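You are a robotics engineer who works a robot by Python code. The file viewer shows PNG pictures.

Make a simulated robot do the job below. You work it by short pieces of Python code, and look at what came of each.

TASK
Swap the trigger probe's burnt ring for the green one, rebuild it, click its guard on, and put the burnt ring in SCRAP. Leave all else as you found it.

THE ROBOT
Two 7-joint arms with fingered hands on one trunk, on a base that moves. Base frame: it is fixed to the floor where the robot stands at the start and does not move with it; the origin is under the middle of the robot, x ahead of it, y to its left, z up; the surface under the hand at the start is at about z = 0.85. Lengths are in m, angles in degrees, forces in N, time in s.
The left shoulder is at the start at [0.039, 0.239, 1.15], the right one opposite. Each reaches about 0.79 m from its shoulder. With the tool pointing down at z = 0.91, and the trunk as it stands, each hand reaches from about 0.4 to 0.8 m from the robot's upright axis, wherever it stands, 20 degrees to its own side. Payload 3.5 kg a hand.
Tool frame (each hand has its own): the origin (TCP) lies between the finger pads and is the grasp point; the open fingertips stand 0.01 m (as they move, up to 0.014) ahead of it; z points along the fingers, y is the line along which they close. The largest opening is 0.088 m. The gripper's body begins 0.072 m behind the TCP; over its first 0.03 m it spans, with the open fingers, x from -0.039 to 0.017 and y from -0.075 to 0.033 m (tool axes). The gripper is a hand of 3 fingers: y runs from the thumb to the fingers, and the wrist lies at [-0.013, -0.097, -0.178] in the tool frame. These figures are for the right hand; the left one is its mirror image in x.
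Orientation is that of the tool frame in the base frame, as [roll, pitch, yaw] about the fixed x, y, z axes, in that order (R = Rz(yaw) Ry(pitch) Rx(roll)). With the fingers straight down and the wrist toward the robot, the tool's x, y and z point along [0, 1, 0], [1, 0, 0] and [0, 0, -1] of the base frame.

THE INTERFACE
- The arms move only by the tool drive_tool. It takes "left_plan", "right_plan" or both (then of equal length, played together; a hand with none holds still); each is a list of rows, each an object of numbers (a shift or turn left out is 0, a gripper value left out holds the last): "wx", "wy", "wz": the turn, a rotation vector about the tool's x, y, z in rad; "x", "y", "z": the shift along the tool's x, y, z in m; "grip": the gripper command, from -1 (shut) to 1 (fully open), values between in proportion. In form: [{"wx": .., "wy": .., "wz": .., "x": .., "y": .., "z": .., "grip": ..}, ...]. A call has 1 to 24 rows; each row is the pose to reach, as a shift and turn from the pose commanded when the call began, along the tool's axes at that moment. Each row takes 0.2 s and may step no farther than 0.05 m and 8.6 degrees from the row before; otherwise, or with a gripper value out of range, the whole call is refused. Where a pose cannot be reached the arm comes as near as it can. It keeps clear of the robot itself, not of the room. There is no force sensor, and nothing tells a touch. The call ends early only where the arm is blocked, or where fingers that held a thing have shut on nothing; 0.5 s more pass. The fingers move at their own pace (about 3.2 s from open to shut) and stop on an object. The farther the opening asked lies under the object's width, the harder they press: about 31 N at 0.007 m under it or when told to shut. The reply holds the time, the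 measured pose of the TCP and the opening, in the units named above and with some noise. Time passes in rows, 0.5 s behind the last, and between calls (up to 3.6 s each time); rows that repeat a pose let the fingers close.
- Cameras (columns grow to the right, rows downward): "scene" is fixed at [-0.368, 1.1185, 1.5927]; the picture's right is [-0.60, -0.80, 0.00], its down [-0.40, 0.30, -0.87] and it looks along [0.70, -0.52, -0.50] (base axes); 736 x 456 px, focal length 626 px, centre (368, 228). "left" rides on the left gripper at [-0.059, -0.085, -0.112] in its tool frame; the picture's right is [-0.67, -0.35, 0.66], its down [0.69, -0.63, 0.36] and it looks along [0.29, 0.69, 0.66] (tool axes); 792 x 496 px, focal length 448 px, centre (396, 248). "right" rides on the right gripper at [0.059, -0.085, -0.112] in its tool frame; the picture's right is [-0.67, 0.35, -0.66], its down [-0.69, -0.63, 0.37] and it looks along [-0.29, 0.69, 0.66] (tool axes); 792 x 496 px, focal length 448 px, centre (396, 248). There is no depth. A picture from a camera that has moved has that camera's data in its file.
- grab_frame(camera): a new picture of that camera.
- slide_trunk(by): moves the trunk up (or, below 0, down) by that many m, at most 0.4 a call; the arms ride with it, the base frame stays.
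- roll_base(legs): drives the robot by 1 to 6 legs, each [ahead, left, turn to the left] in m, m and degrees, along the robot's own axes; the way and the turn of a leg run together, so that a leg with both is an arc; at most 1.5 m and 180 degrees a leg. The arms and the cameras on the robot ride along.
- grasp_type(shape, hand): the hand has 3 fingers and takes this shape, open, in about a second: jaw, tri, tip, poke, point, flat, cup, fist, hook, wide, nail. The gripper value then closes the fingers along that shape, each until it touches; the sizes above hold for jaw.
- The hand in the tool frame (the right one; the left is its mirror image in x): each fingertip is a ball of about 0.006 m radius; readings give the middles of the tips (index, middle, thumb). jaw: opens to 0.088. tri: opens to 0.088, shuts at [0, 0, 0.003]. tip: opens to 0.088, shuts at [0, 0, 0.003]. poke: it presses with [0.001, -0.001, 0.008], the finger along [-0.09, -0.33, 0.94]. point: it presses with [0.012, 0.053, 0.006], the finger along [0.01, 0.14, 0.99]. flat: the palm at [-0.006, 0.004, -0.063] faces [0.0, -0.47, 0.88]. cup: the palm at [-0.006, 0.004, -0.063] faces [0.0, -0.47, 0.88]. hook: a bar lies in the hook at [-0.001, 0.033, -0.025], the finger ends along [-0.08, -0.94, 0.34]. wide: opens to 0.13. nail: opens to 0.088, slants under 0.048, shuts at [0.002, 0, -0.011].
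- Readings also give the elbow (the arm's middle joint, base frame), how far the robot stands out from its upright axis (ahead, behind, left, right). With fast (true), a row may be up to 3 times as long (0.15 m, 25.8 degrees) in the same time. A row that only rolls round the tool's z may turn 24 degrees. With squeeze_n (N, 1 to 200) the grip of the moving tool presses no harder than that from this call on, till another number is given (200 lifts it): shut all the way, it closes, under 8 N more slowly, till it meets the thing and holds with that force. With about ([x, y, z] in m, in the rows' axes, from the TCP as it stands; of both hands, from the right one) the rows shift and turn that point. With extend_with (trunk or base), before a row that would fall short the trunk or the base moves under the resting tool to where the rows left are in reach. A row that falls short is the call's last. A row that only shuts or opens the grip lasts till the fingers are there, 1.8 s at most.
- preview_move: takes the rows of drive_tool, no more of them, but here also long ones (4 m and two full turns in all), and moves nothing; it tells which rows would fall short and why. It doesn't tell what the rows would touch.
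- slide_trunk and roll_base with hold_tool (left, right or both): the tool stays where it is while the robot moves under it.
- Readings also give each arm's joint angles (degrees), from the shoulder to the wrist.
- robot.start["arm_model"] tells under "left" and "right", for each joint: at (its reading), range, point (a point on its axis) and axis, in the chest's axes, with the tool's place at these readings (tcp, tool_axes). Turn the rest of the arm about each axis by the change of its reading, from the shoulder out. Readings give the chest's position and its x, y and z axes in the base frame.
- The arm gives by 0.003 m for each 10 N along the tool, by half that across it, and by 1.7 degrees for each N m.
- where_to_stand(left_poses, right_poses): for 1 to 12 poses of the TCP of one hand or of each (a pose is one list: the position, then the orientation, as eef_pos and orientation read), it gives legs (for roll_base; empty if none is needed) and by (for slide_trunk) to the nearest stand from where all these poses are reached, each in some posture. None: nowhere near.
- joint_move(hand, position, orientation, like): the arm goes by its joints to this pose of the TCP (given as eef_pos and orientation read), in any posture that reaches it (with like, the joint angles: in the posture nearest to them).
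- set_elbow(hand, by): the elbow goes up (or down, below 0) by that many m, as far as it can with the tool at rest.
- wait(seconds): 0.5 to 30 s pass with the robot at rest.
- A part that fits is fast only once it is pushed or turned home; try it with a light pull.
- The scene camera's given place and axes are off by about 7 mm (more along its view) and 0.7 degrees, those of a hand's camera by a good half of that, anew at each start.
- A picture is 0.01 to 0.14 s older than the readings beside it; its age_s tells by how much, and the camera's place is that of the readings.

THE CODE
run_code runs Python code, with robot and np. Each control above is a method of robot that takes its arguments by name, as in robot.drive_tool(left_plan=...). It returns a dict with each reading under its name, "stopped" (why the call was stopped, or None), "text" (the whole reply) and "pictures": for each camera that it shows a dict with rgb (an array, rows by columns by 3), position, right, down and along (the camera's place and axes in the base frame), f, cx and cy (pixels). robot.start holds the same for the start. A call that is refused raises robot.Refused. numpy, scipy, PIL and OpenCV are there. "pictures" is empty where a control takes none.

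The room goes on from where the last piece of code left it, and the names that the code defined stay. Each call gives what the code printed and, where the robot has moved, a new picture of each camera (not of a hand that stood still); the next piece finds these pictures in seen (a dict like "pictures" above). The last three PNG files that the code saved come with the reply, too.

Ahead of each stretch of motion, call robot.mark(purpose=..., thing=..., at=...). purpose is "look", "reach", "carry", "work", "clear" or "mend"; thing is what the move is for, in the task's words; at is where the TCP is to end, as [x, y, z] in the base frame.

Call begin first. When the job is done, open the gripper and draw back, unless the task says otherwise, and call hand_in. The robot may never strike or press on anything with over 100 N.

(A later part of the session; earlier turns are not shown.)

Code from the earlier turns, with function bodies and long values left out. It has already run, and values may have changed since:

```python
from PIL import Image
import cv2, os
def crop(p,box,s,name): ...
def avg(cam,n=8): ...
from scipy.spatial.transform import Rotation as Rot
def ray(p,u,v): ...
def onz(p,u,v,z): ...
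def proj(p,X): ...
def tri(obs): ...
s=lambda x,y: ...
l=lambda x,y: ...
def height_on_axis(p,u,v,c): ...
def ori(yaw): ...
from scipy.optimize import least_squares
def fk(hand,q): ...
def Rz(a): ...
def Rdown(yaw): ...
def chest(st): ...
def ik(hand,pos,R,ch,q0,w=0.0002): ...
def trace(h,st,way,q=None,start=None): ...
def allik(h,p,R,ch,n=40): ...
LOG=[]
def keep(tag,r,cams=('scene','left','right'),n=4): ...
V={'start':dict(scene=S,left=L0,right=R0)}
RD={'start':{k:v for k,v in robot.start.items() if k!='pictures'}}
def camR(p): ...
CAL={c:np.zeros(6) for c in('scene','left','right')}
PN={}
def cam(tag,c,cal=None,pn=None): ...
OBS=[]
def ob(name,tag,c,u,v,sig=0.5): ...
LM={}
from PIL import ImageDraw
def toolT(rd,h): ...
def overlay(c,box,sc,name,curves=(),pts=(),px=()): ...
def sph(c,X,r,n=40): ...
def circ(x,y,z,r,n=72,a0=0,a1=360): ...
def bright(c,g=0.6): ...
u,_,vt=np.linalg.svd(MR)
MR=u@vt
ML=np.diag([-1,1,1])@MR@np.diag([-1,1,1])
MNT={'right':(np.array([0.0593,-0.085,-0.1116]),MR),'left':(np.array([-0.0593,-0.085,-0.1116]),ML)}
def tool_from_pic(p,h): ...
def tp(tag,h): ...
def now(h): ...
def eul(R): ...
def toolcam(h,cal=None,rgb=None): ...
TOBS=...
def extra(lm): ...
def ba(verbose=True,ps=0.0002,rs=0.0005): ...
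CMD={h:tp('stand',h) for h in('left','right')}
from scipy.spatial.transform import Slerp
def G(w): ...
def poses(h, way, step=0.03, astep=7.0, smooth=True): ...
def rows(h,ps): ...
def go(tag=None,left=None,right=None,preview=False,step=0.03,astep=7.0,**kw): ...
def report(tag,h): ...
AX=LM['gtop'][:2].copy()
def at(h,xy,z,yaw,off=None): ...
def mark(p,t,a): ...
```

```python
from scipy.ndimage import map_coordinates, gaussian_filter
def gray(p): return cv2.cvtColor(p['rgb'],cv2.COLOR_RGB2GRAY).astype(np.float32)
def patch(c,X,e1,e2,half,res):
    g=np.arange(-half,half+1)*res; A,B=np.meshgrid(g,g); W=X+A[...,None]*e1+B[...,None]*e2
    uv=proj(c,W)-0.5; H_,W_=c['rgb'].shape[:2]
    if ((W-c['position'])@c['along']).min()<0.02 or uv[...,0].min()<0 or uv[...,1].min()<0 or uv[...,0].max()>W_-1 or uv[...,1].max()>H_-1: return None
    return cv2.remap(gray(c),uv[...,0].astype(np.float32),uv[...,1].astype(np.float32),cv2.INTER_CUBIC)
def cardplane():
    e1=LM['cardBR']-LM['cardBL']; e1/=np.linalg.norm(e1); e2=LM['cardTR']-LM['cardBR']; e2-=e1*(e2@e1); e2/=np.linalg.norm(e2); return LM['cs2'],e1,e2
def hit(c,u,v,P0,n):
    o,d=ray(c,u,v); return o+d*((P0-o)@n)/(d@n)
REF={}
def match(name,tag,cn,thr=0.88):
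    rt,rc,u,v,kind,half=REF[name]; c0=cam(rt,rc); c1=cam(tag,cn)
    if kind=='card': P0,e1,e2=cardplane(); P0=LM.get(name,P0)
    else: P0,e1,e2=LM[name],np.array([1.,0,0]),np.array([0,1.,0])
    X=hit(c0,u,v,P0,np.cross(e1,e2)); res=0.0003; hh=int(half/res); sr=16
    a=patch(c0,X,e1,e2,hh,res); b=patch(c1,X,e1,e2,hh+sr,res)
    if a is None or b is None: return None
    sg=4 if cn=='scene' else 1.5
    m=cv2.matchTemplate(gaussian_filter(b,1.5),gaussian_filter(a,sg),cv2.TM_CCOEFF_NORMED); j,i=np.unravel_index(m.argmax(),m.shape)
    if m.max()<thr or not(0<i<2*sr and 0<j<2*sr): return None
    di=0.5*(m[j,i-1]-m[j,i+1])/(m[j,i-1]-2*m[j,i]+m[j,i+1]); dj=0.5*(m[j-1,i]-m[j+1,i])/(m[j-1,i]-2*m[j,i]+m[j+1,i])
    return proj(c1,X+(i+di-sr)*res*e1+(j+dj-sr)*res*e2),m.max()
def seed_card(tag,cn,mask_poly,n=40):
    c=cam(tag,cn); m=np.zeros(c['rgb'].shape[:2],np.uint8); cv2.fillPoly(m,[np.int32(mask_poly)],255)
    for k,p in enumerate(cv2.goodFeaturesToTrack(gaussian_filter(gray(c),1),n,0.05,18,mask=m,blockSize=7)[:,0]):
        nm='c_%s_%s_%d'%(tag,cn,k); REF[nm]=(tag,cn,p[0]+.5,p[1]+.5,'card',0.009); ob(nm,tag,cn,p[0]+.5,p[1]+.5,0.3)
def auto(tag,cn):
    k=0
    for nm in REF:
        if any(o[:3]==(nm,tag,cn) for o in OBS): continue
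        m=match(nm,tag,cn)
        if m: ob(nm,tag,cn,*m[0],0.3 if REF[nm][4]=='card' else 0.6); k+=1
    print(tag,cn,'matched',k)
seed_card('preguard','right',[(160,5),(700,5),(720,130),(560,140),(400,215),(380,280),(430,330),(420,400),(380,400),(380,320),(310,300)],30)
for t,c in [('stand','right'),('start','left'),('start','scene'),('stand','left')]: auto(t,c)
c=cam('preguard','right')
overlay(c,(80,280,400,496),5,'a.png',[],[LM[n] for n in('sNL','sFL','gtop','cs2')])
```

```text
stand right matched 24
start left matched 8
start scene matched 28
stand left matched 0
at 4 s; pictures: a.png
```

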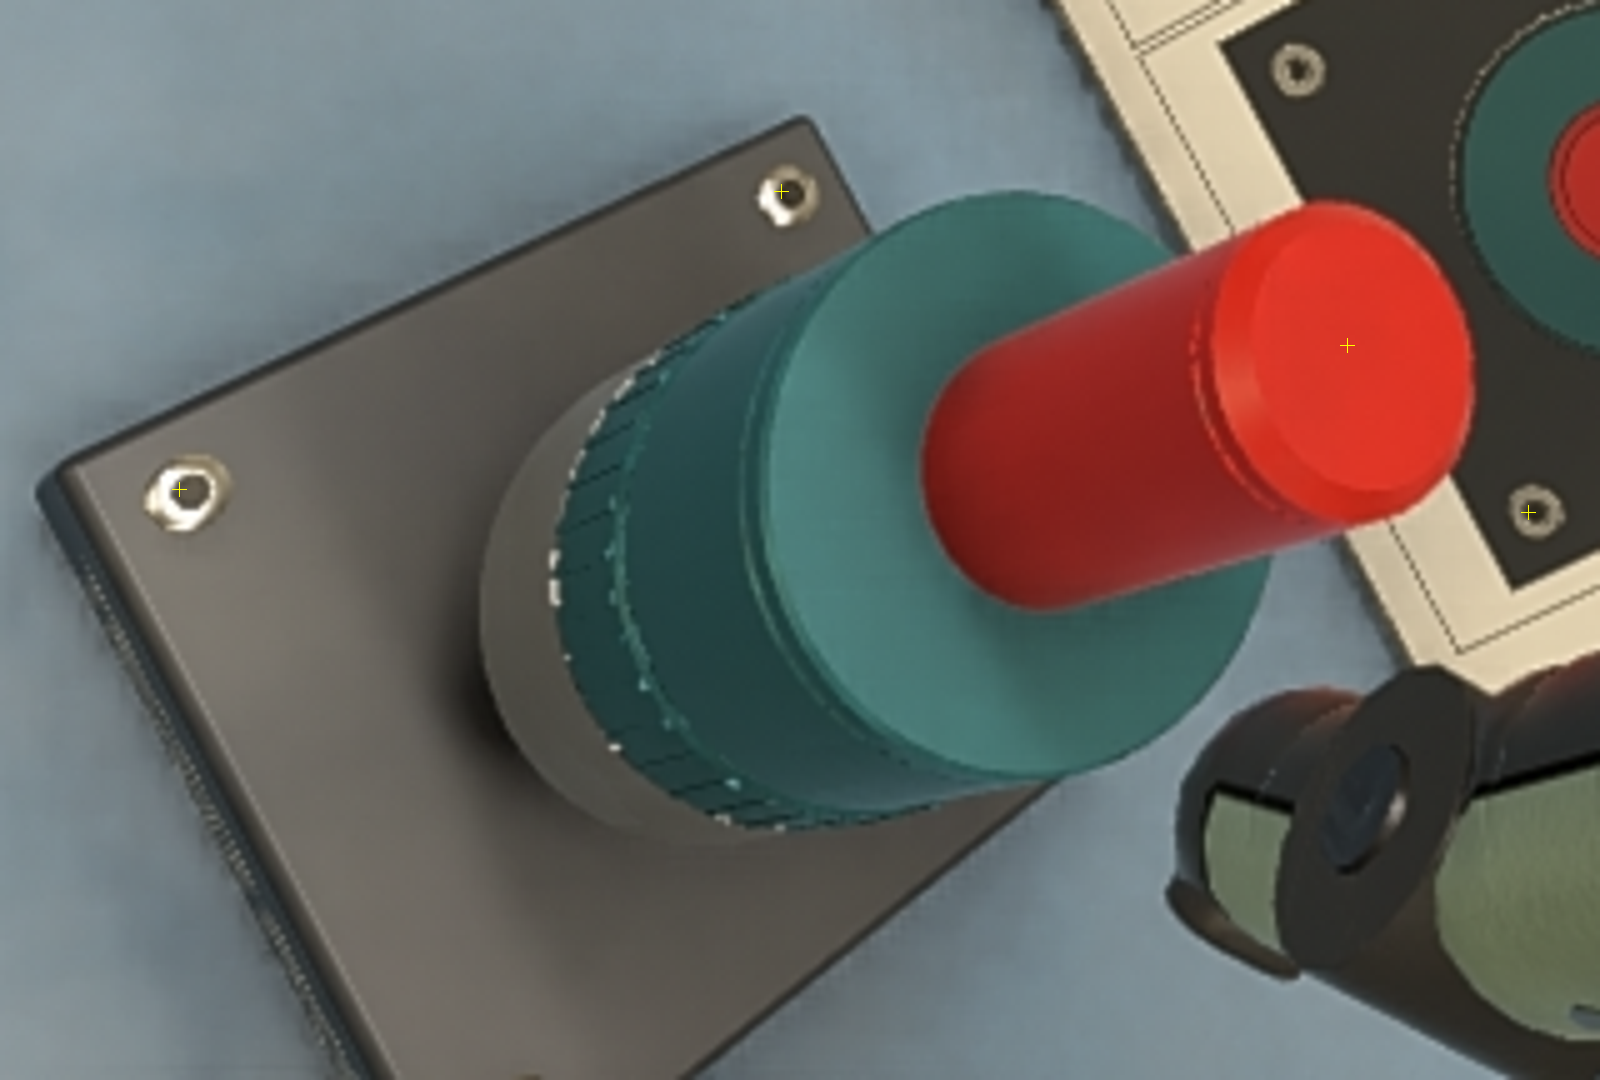

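```python
for n,a in dict(sNL=(191,492),sFL=(790,194),gtop=(1360,349),cs2=(1536,511),cs1=(1298,70)).items(): ob(n,'preguard','right',80+a[0]/5,280+a[1]/5)
import time; t0=time.time(); ba(False); print(time.time()-t0)
def show():
    for c in CAL: print(c,CAL[c])
    for n in LM:
        if not n.startswith('c_'): print(n,LM[n])
show()
def edges(c,pts3,w=3.0):
    uv=proj(c,pts3); t=np.gradient(uv,axis=0); nrm=np.stack([t[:,1],-t[:,0]],1); nrm/=np.linalg.norm(nrm,axis=1)[:,None]
    s_=np.arange(-w,w+.01,0.1); im=gaussian_filter(c['rgb'].astype(np.float32),(0.7,0.7,0)); out=[]
    Q=uv[:,None]+s_[None,:,None]*nrm[:,None]
    val=np.stack([map_coordinates(im[...,k],[Q[...,1]-.5,Q[...,0]-.5],order=3,mode='nearest') for k in range(3)],-1)
    g=np.linalg.norm(np.gradient(val,axis=1),axis=-1)*10
    for q,gg in zip(Q,g):
        i=gg.argmax()
        if 0<i<len(s_)-1 and gg[i]>3 and 1<q[i][0]<c['rgb'].shape[1]-1 and 1<q[i][1]<c['rgb'].shape[0]-1: out.append(q[i])
    return np.array(out).reshape(-1,2)
def onzs(c,uv,z):
    d=c['along']+np.outer((uv[:,0]-c['cx'])/c['f'],c['right'])+np.outer((uv[:,1]-c['cy'])/c['f'],c['down'])
    return c['position']+d*((z-c['position'][2])/d[:,2])[:,None]
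def fitcirc(views,x0,free=(0,1,2,3),ws=(4,2.5,1.5)):
    x=np.array(x0,float); free=list(free)
    for w in ws:
        E=[(c,edges(c,circ(*x,60,a0,a1),w)) for c,a0,a1 in views]
        def f(y):
            xx=x.copy(); xx[free]=y
            return np.concatenate([np.linalg.norm(onzs(c,e,xx[2])[:,:2]-xx[:2],axis=1)-xx[3] for c,e in E])*1000
        r=least_squares(f,x[free],loss='cauchy',f_scale=0.15,x_scale=0.001); x[free]=r.x
    print('circle',np.round(x,5).tolist(),'med',round(float(np.median(np.abs(r.fun))),3),'n',len(r.fun)); return x,E
c1,c2=cam('stand','right'),cam('preguard','right'); AX=LM['gtop'][:2].copy()
ct,E=fitcirc([(c1,45,300),(c2,45,300)],[*AX,0.957,0.0225])
gb,E2=fitcirc([(c1,100,260),(c2,110,270)],[*ct[:3],0.0115],free=(3,))
cb,E3=fitcirc([(c1,110,250),(c2,120,260)],[*ct[:2],0.912,0.025],free=(2,3))
bb,E4=fitcirc([(c1,110,250),(c2,120,260)],[*ct[:2],0.889,0.025],free=(2,3))
overlay(c2,(80,280,400,496),5,'a.png',[circ(*a) for a in(ct,gb,cb,bb)],[LM[n] for n in('sNL','sFL','gtop','cs2')])
```

```text
rms 12.546599646623942 [(('cs1', 'start', 'left'), array([ -0.3, 197.5]))] tips [ 1.3226  2.72   -1.1953 -1.9681 -1.6439  0.1591  1.4215 -0.0651]
4.873365879058838
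scene [ 0.0025 -0.0045  0.0072  0.005   0.0037  0.0108]
left [-0.004  -0.0022  0.0019  0.0056 -0.0036  0.0034]
right [-0.0037 -0.0002  0.0037  0.0061  0.0035 -0.001 ]
ball3 [0.6504 0.6369 1.0625]
ball4 [0.6718 0.5393 1.0499]
cardBL [0.4675 0.8514 0.8621]
cardBR [0.5862 0.4528 0.862 ]
cardTR [0.7262 0.496  1.1195]
cs2 [0.5931 0.4783 0.886 ]
gtop [0.4776 0.4988 1.0027]
h1 [0.5884 0.3285 0.8659]
h2 [0.5724 0.314  0.8659]
ring [0.5745 0.3258 0.8659]
sFL [0.5013 0.5434 0.8709]
sNL [0.433  0.5225 0.8709]
sNR [0.4536 0.4545 0.8709]
cs1 [0.5332 0.5354 0.9351]
circle [0.4806, 0.49861, 0.95068, 0.02567] med 0.14 n 109
circle [0.4806, 0.49861, 0.95068, 0.01198] med 0.139 n 120
circle [0.4806, 0.49861, 0.92248, 0.02783] med 0.228 n 97
circle [0.4806, 0.49861, 0.90469, 0.02658] med 0.205 n 116
at 4 s; pictures: a.png
```

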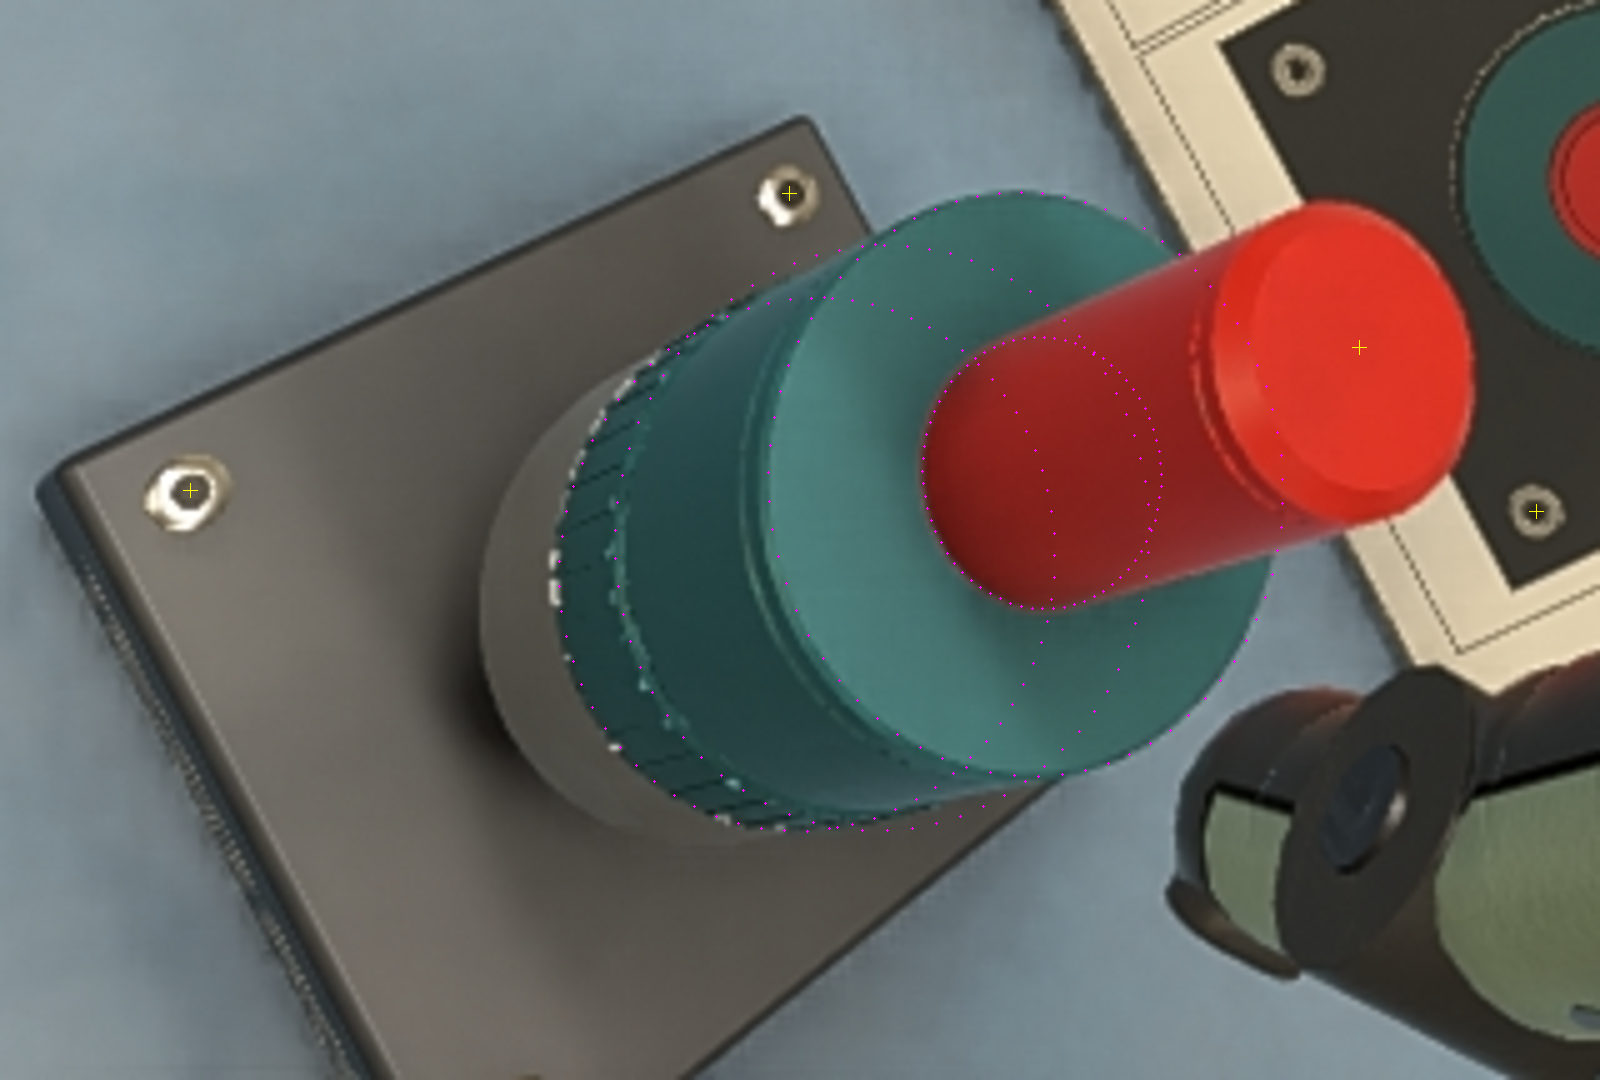

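```python
OBS[:]=[o for o in OBS if o[0]!='cs1']; LM.pop('cs1'); ba(False); AX=LM['gtop'][:2].copy(); print(LM['gtop'])
def sync(h): CMD[h]=now(h)
sync('right')
p=at('right',AX,0.984,40)
r=go('guardgrip',right=[(p,40,G(0.044),0.015),(p,40,None),(p,40,-1)],squeeze_n=25)
```

```text
rms 0.22499620874068102 [] tips [ 1.4355  2.7989 -1.1228 -1.9433 -1.6323  0.2395  1.4433  0.0054]
[0.4773 0.4988 1.0028]
== guardgrip 6 rows; clock 7.8 stopped None trunk [-0.225, 0.23]
  right at [0.4766 0.5056 0.9854] [-0.37  0.07 39.89] err mm [0.54 5.26 1.38] w 0.0125 tips [[0.0012, 0.0069, 0.0017], [-0.0083, 0.0137, 0.0017], [0.0034, 0.0014, -0.0021]] q [110.5, 26.7, -90.9, 87.8, -132.6, 73.0, -122.9]
at 8 s; pictures: scene, right
```

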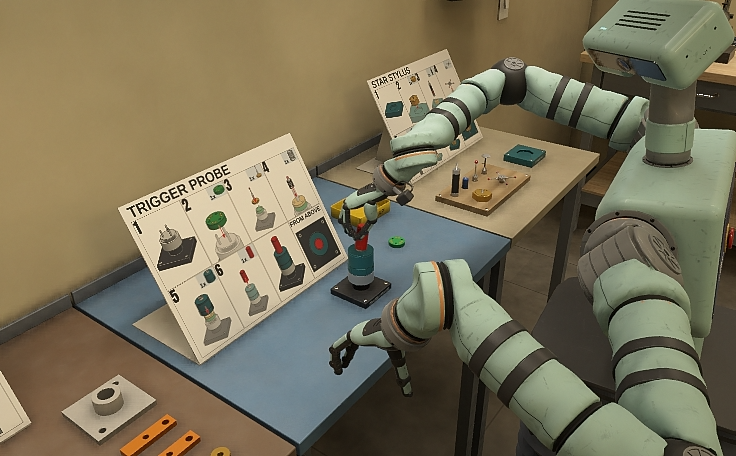

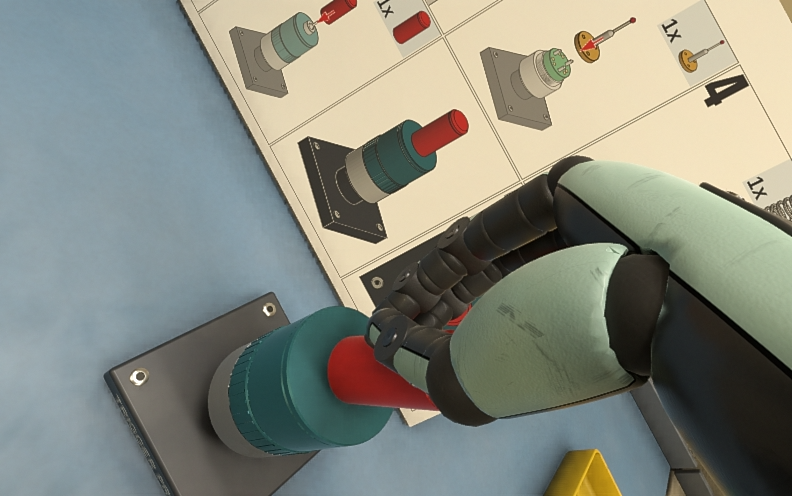

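```python
auto('guardgrip','right'); ba(False)
c=cam('guardgrip','right')
overlay(c,(90,250,490,496),4,'a.png',[circ(*AX,0.955,0.025),circ(*AX,0.955,0.0117),circ(*AX,1.0,0.0117)],[LM[n] for n in('sNL','sFL','gtop','cs2')])
a=V['preguard']['scene']['rgb'][170:320,320:420]; b=V['guardgrip']['scene']['rgb'][170:320,320:420]
crop(np.hstack([a,b]),(0,0,200,150),8,'b.png')
p,R=tp('guardgrip','right'); print(R.T@(np.r_[AX,0.982]-p)); print(RD['guardgrip']['text'])
```

```text
guardgrip right matched 21
rms 0.28469393667330023 [] tips [ 1.4909  2.7219 -1.236  -2.0344 -1.7445  0.297   1.3625  0.0154]
[-0.0057 -0.0038  0.0034]
clock: 7.8
left_eef_pos: [0.1302, 0.7354, 1.0095]
left_orientation: [-179.8, 0.2, 112.6]
left_gripper_width: 0.0878
left_shape: jaw
left_fingertips: [[-0.0048, 0.0493, 0.0016], [0.009, 0.0498, 0.003], [0.0004, -0.0504, 0.0016]]
left_joint angles: [-42.2, 70.8, 60.9, 137.2, 104.3, -82.4, 46.3]
left_elbow: [-0.2423, 0.6705, 1.1185]
right_eef_pos: [0.4753, 0.5052, 0.9847]
right_orientation: [-180.0, 0.5, 129.9]
right_gripper_width: 0.0125
right_shape: jaw
right_fingertips: [[0.0012, 0.0069, 0.0017], [-0.0083, 0.0137, 0.0017], [0.0034, 0.0014, -0.0021]]
right_joint angles: [110.5, 26.7, -90.9, 87.8, -132.6, 73.0, -122.9]
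right_elbow: [0.443, 0.1528, 1.2336]
right joints allow a turn about the tool's z of: [70.0, -40.0]
trunk travel left (down, up): [-0.225, 0.23]
robot x, y, heading: [0.017, 0.2156, 22.7]
stands out: [0.585, 0.244, 0.586, 0.301]
chest position: [0.0296, 0.2236, 1.1476]
chest axes: [[0.9139, 0.3803, -0.1424], [-0.3846, 0.9231, -0.0033], [0.1301, 0.0578, 0.9898]]
at 8 s; pictures: a.png, b.png
```

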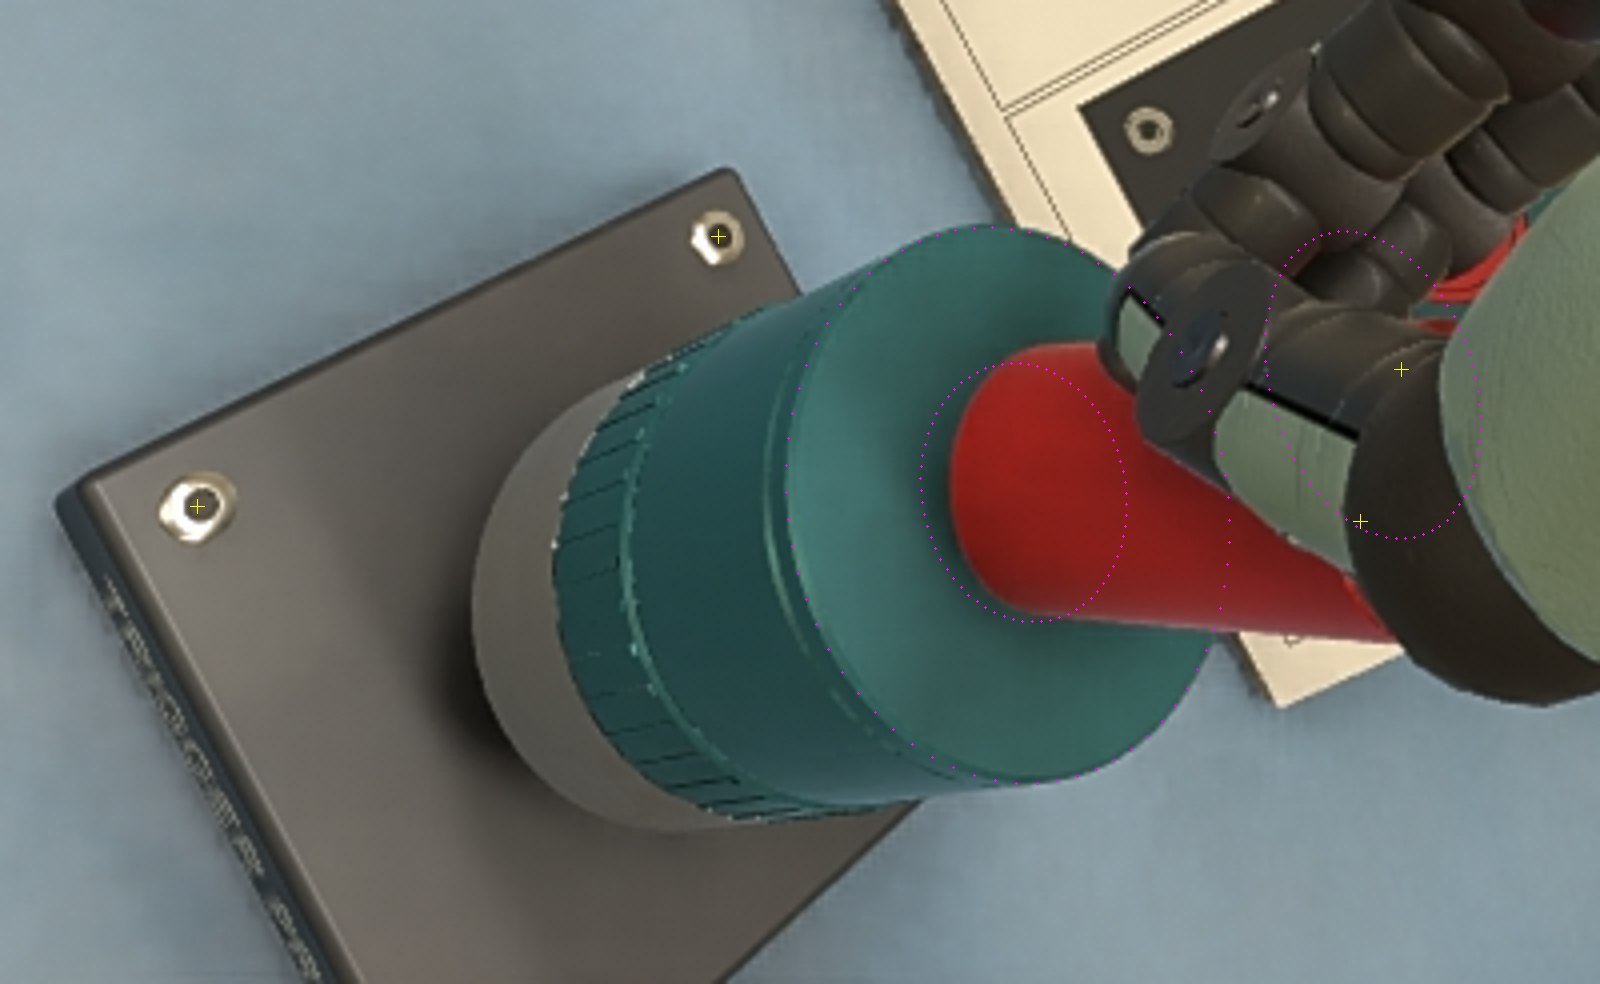

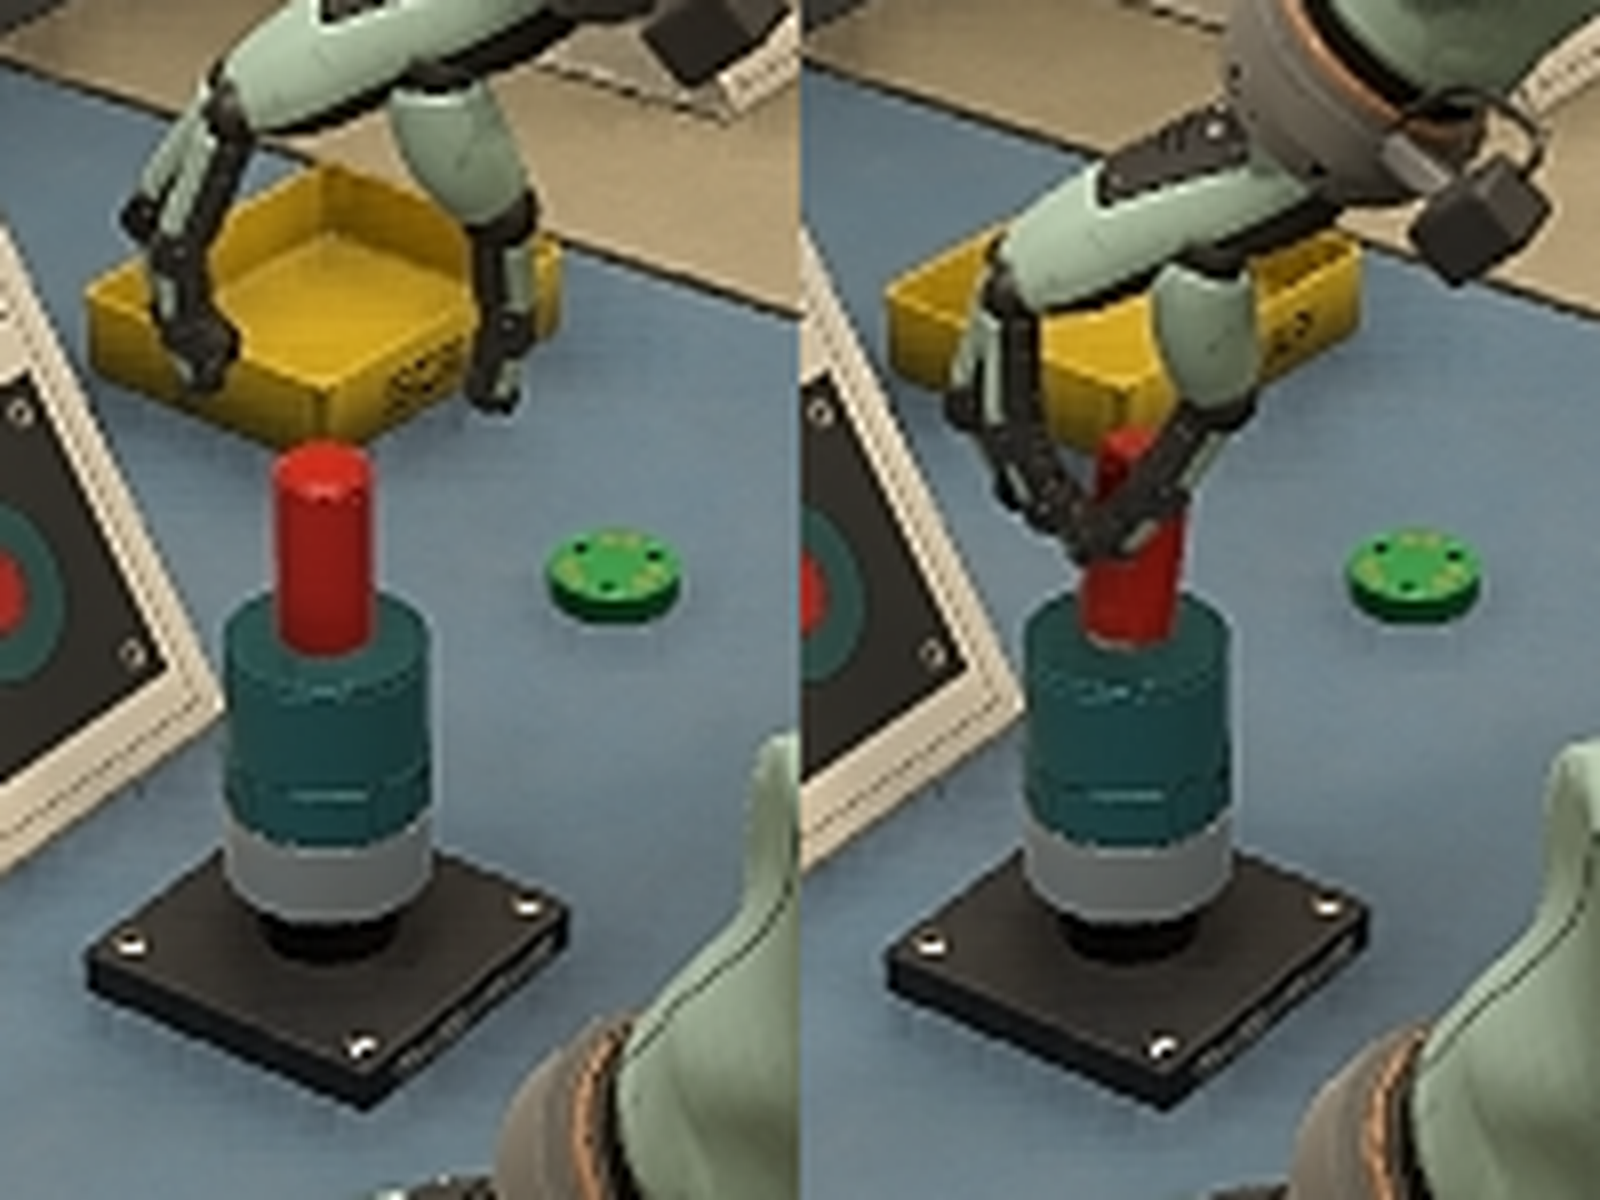

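```python
CMD['right']=(CMD['right'][0]+np.array([0.00057,0.00309,-0.00195]),CMD['right'][1])
p=at('right',AX,0.984,40,[-0.001,0,0])
mark('mend','guard',p)
r=go('guardopen',right=[(CMD['right'][0],None,G(0.046)),(p,40,None)])
```

```text
== guardopen 2 rows; clock 9.2 stopped None trunk [-0.225, 0.23]
  right at [0.4764 0.4966 0.9868] [-0.39 -0.04 39.58] err mm [-0.26 -2.92  2.77] w 0.0463 tips [[0.0043, 0.0291, 0.0028], [-0.0089, 0.0288, 0.0029], [0.0005, -0.0296, 0.0023]] q [110.6, 27.6, -91.1, 89.0, -132.7, 73.3, -122.6]
at 9 s; pictures: scene, right
```

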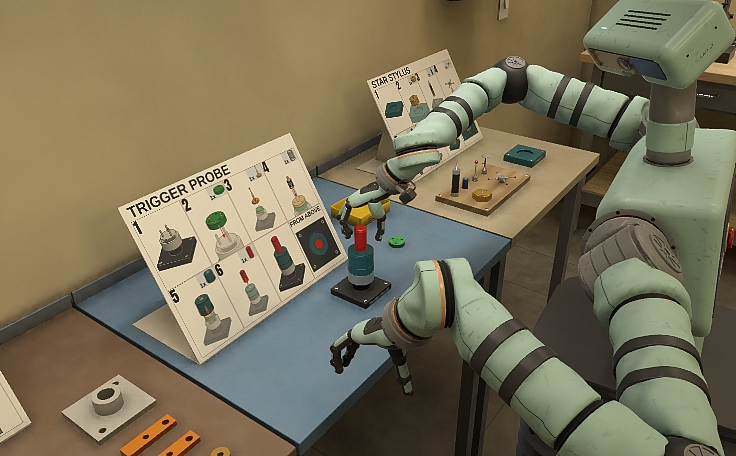

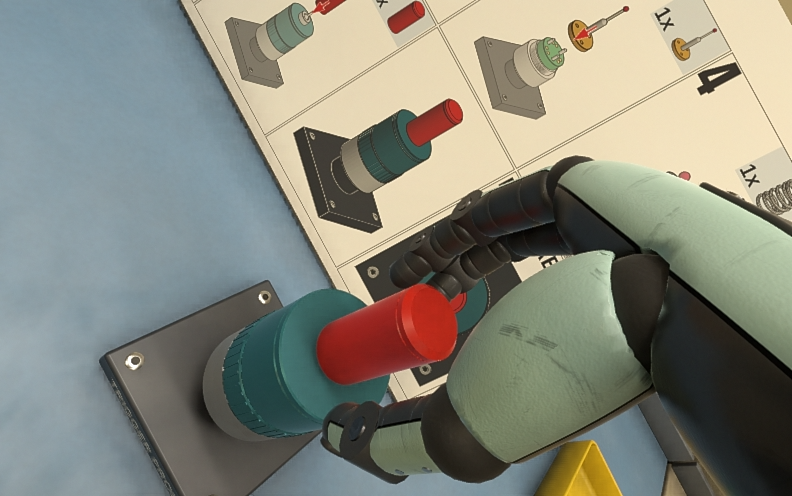

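```python
sync('right')
auto('guardopen','right'); ba(False)
c=cam('guardopen','right'); p,R=tp('guardopen','right'); T=[p+R@np.array(t) for t in RD['guardopen']['right_fingertips']]
print(R.T@(np.r_[AX,0.982]-p), LM['gtop'],CAL['right'])
overlay(bright(c),(290,220,520,470),6,'a.png',[circ(*AX,0.955,0.025),circ(*AX,0.955,0.0117),circ(*AX,1.0,0.0117)]+[sph(c,t,0.006) for t in T],T+[LM['gtop']])
c=cam('guardopen','scene')
overlay(bright(c),(320,180,410,280),14,'b.png',[circ(*AX,0.955,0.025),circ(*AX,1.0,0.0117)]+[sph(c,t,0.006) for t in T],T+[LM['gtop']])
c=cam('preguard','right'); p,R=tp('preguard','right'); T=[p+R@np.array(t) for t in RD['preguard']['right_fingertips']]
overlay(bright(c),(290,220,520,496),5,'c.png',[sph(c,t,0.006) for t in T],T)
```

```text
guardopen right matched 18
rms 0.2958875435879348 [] tips [ 1.5101  3.0295 -1.1768 -1.7664 -1.7588  0.2924  1.3544  0.0463]
[0.0011 0.0021 0.0048] [0.4778 0.4988 1.0023] [-0.0044 -0.0003  0.003   0.0061  0.0068 -0.001 ]
at 9 s; pictures: a.png, b.png, c.png
```

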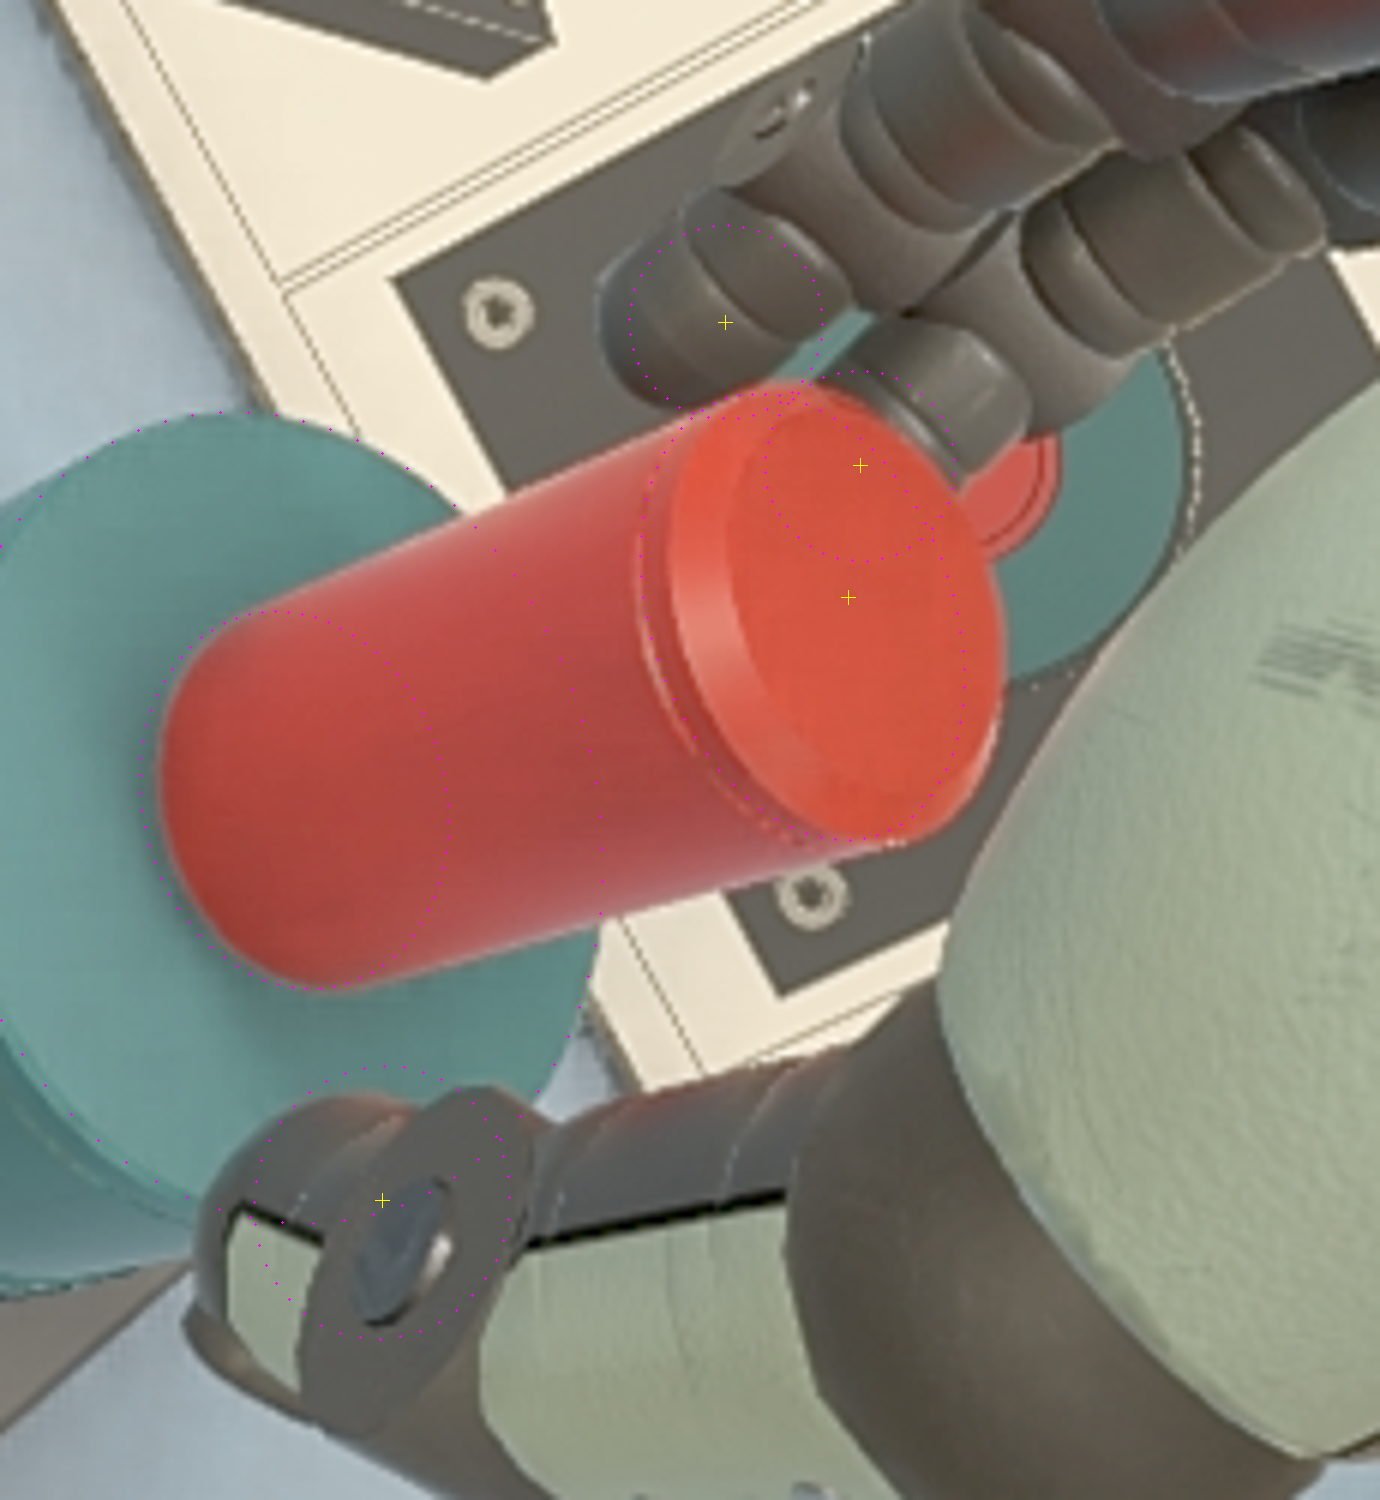

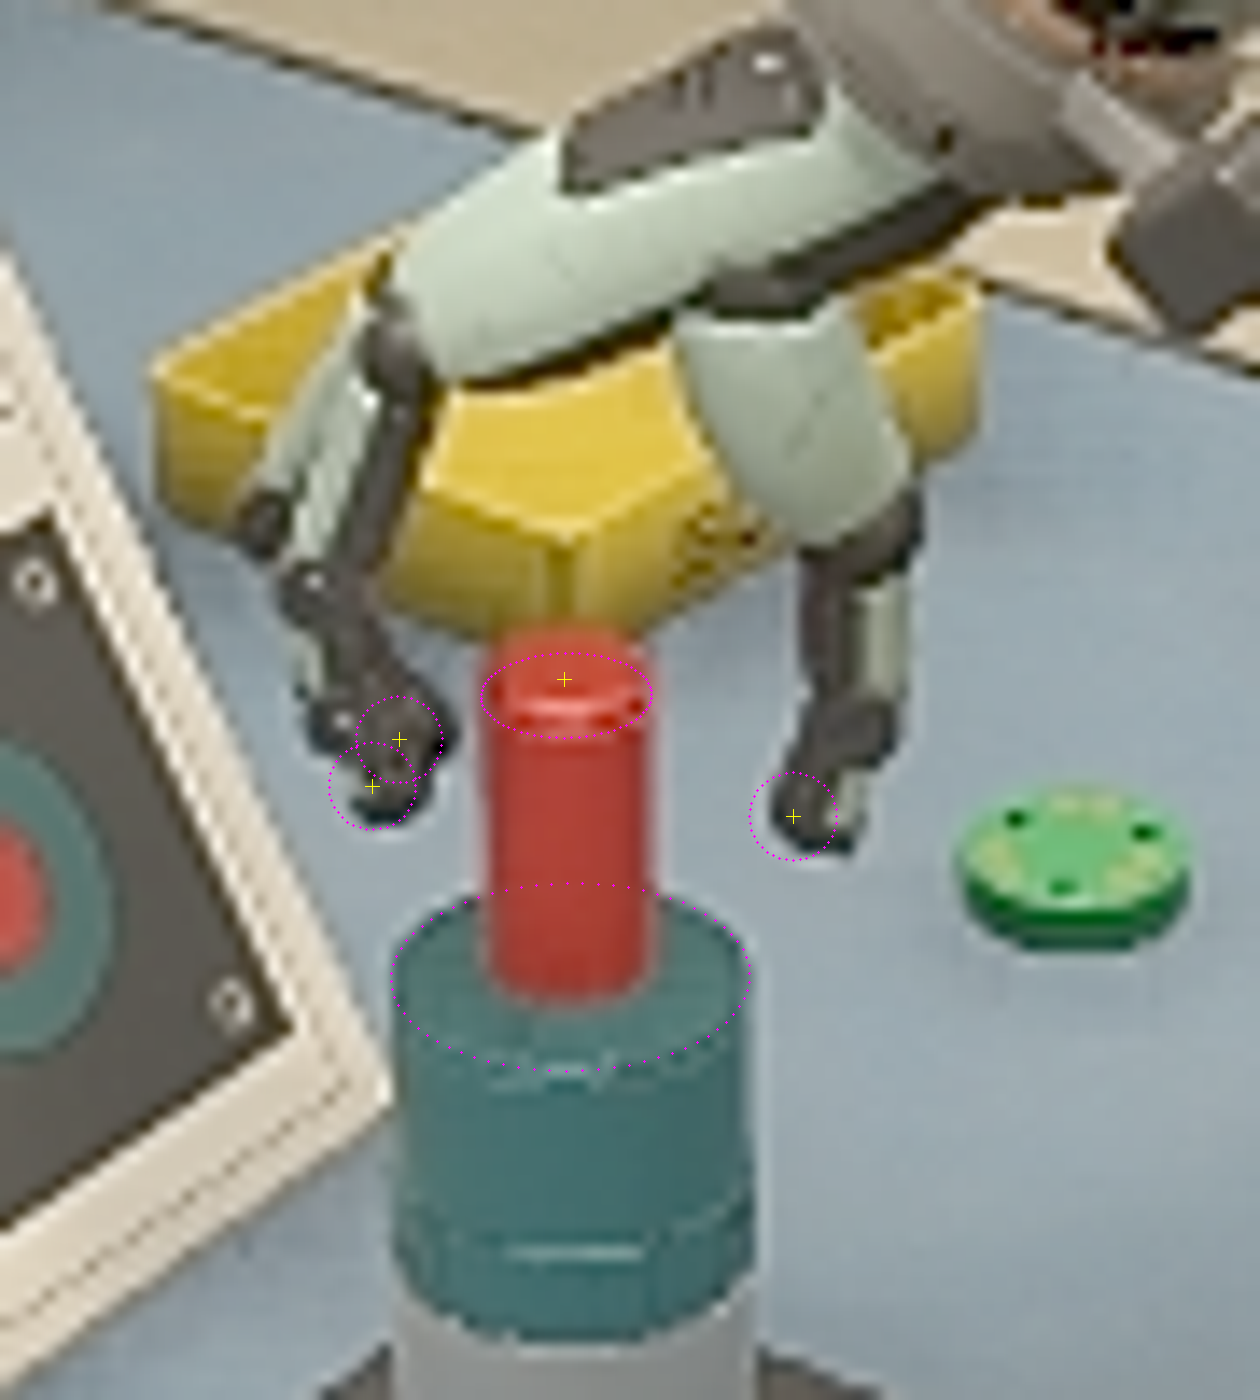

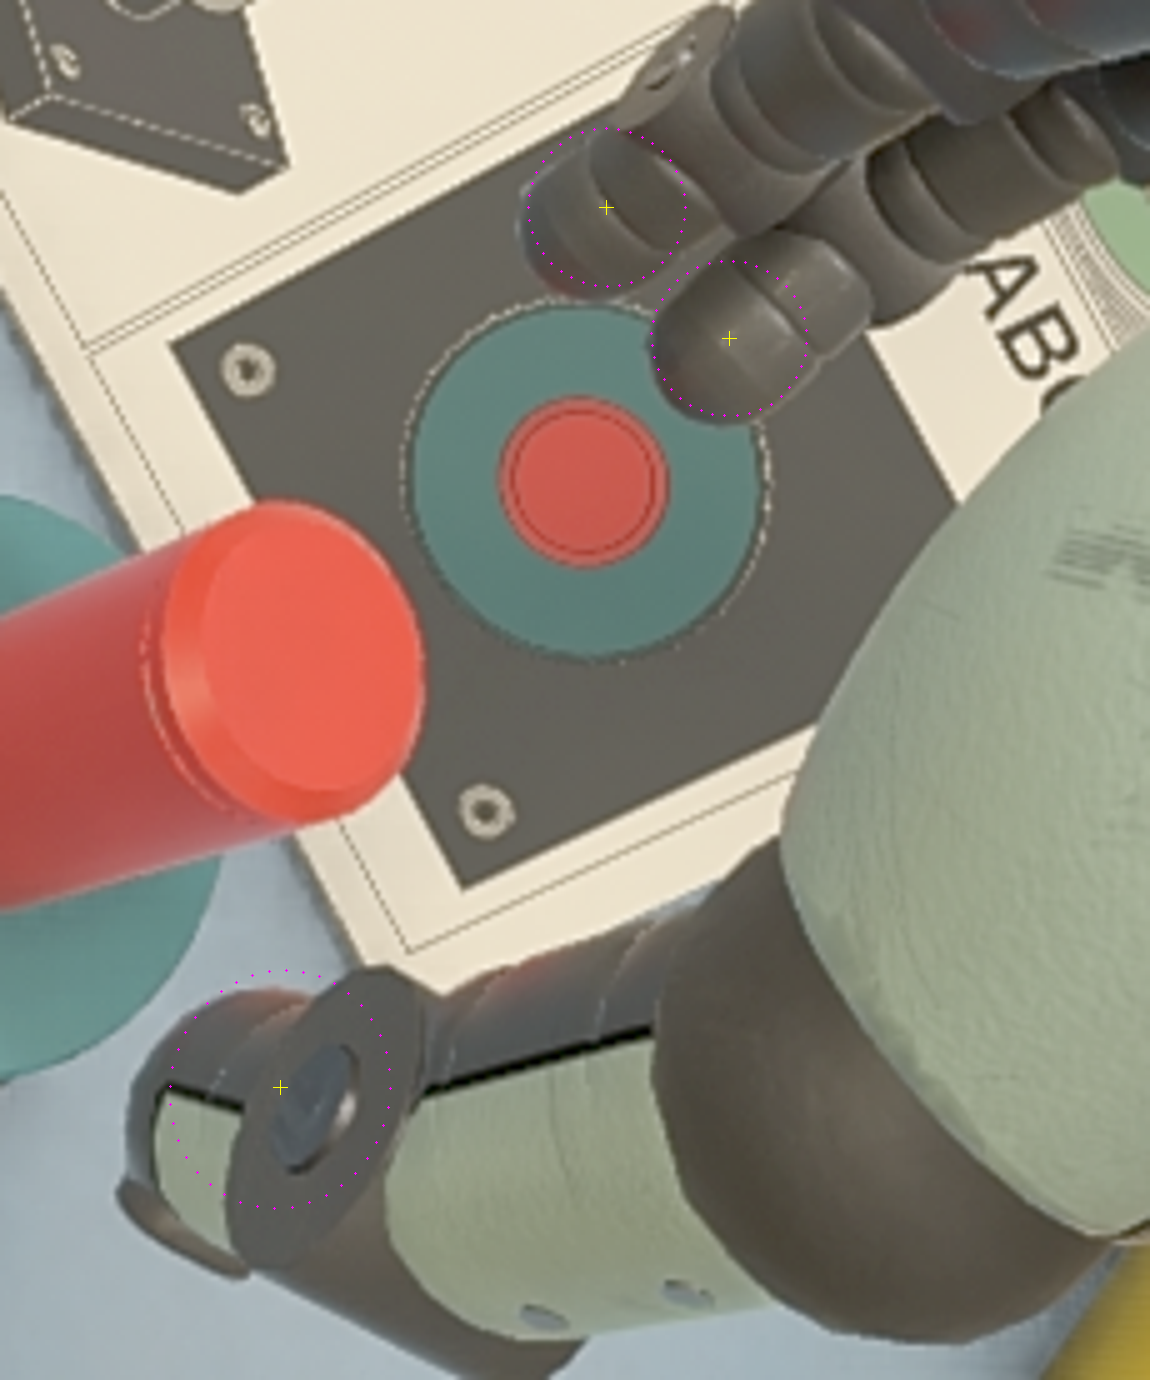

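```python
AX=LM['gtop'][:2].copy()
p=at('right',AX,0.986,40,[0.0,0,0])
mark('reach','guard',p)
r=go('guardgrip2',right=[(p,40,G(0.034)),(p,40,-1)],squeeze_n=8)
p_,R=tp('guardgrip2','right'); print(R.T@(np.r_[AX,0.982]-p_))
```

```text
== guardgrip2 2 rows; clock 11.0 stopped None trunk [-0.225, 0.23]
  right at [0.478  0.4997 0.9857] [ 0.19 -0.25 40.18] err mm [ 0.2   0.95 -0.32] w 0.018 tips [[0.005, 0.013, 0.003], [-0.0093, 0.0143, 0.0028], [0.0004, -0.0174, 0.0021]] q [110.1, 27.6, -90.8, 88.6, -132.9, 72.3, -122.7]
[-0.0006 -0.0008  0.0037]
at 11 s; pictures: scene, right
```

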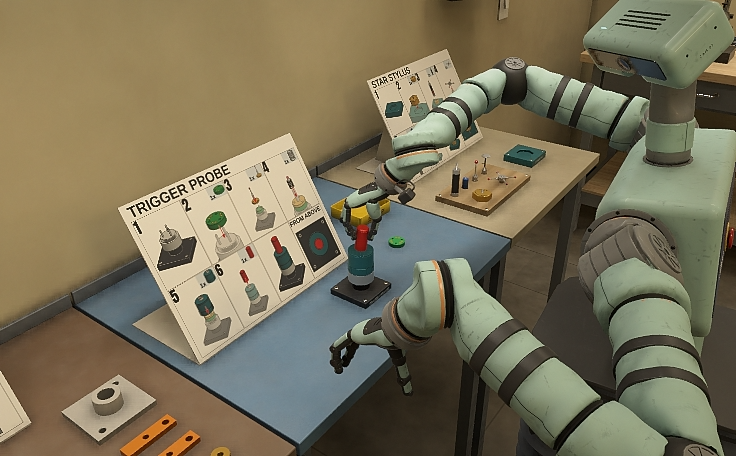

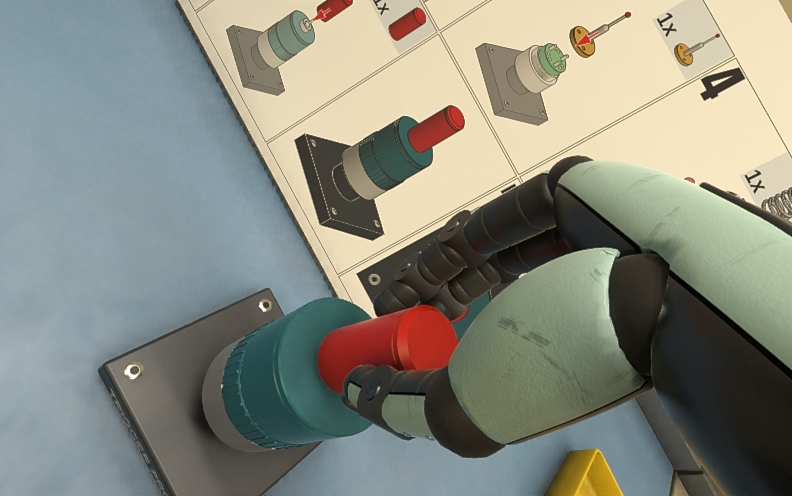

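```python
p=CMD['right'][0].copy()
GS=np.array([0.455,0.335])
mark('carry','guard',[*GS,0.89])
r=go('guardup',right=[(p+[0,0,0.010],None,None,0.005),(p+[0,0,0.056],None,None,0.016)])
c=cam('guardgrip2','right')
overlay(bright(c,0.8),(290,260,490,450),6,'a.png',[circ(*AX,0.955,0.025),circ(*AX,0.956,0.0117),circ(*AX,1.001,0.0117)])
c=cam('guardup','right')
overlay(bright(c,0.8),(150,260,490,470),4,'b.png',[circ(*AX,0.955,0.025),circ(*AX,0.956+.056,0.0117),circ(*AX,1.001+.056,0.0117)])
```

```text
== guardup 5 rows; clock 12.4 stopped None trunk [-0.225, 0.23]
  right at [0.479  0.5003 1.0402] [ 0.13 -0.28 40.15] err mm [ 1.13  1.52 -1.82] w 0.018 tips [[0.005, 0.012, 0.003], [-0.0091, 0.0137, 0.0036], [-0.0007, -0.0177, 0.0021]] q [114.8, 29.9, -87.4, 87.9, -127.5, 76.3, -128.9]
at 12 s; pictures: scene, right, a.png, b.png
```

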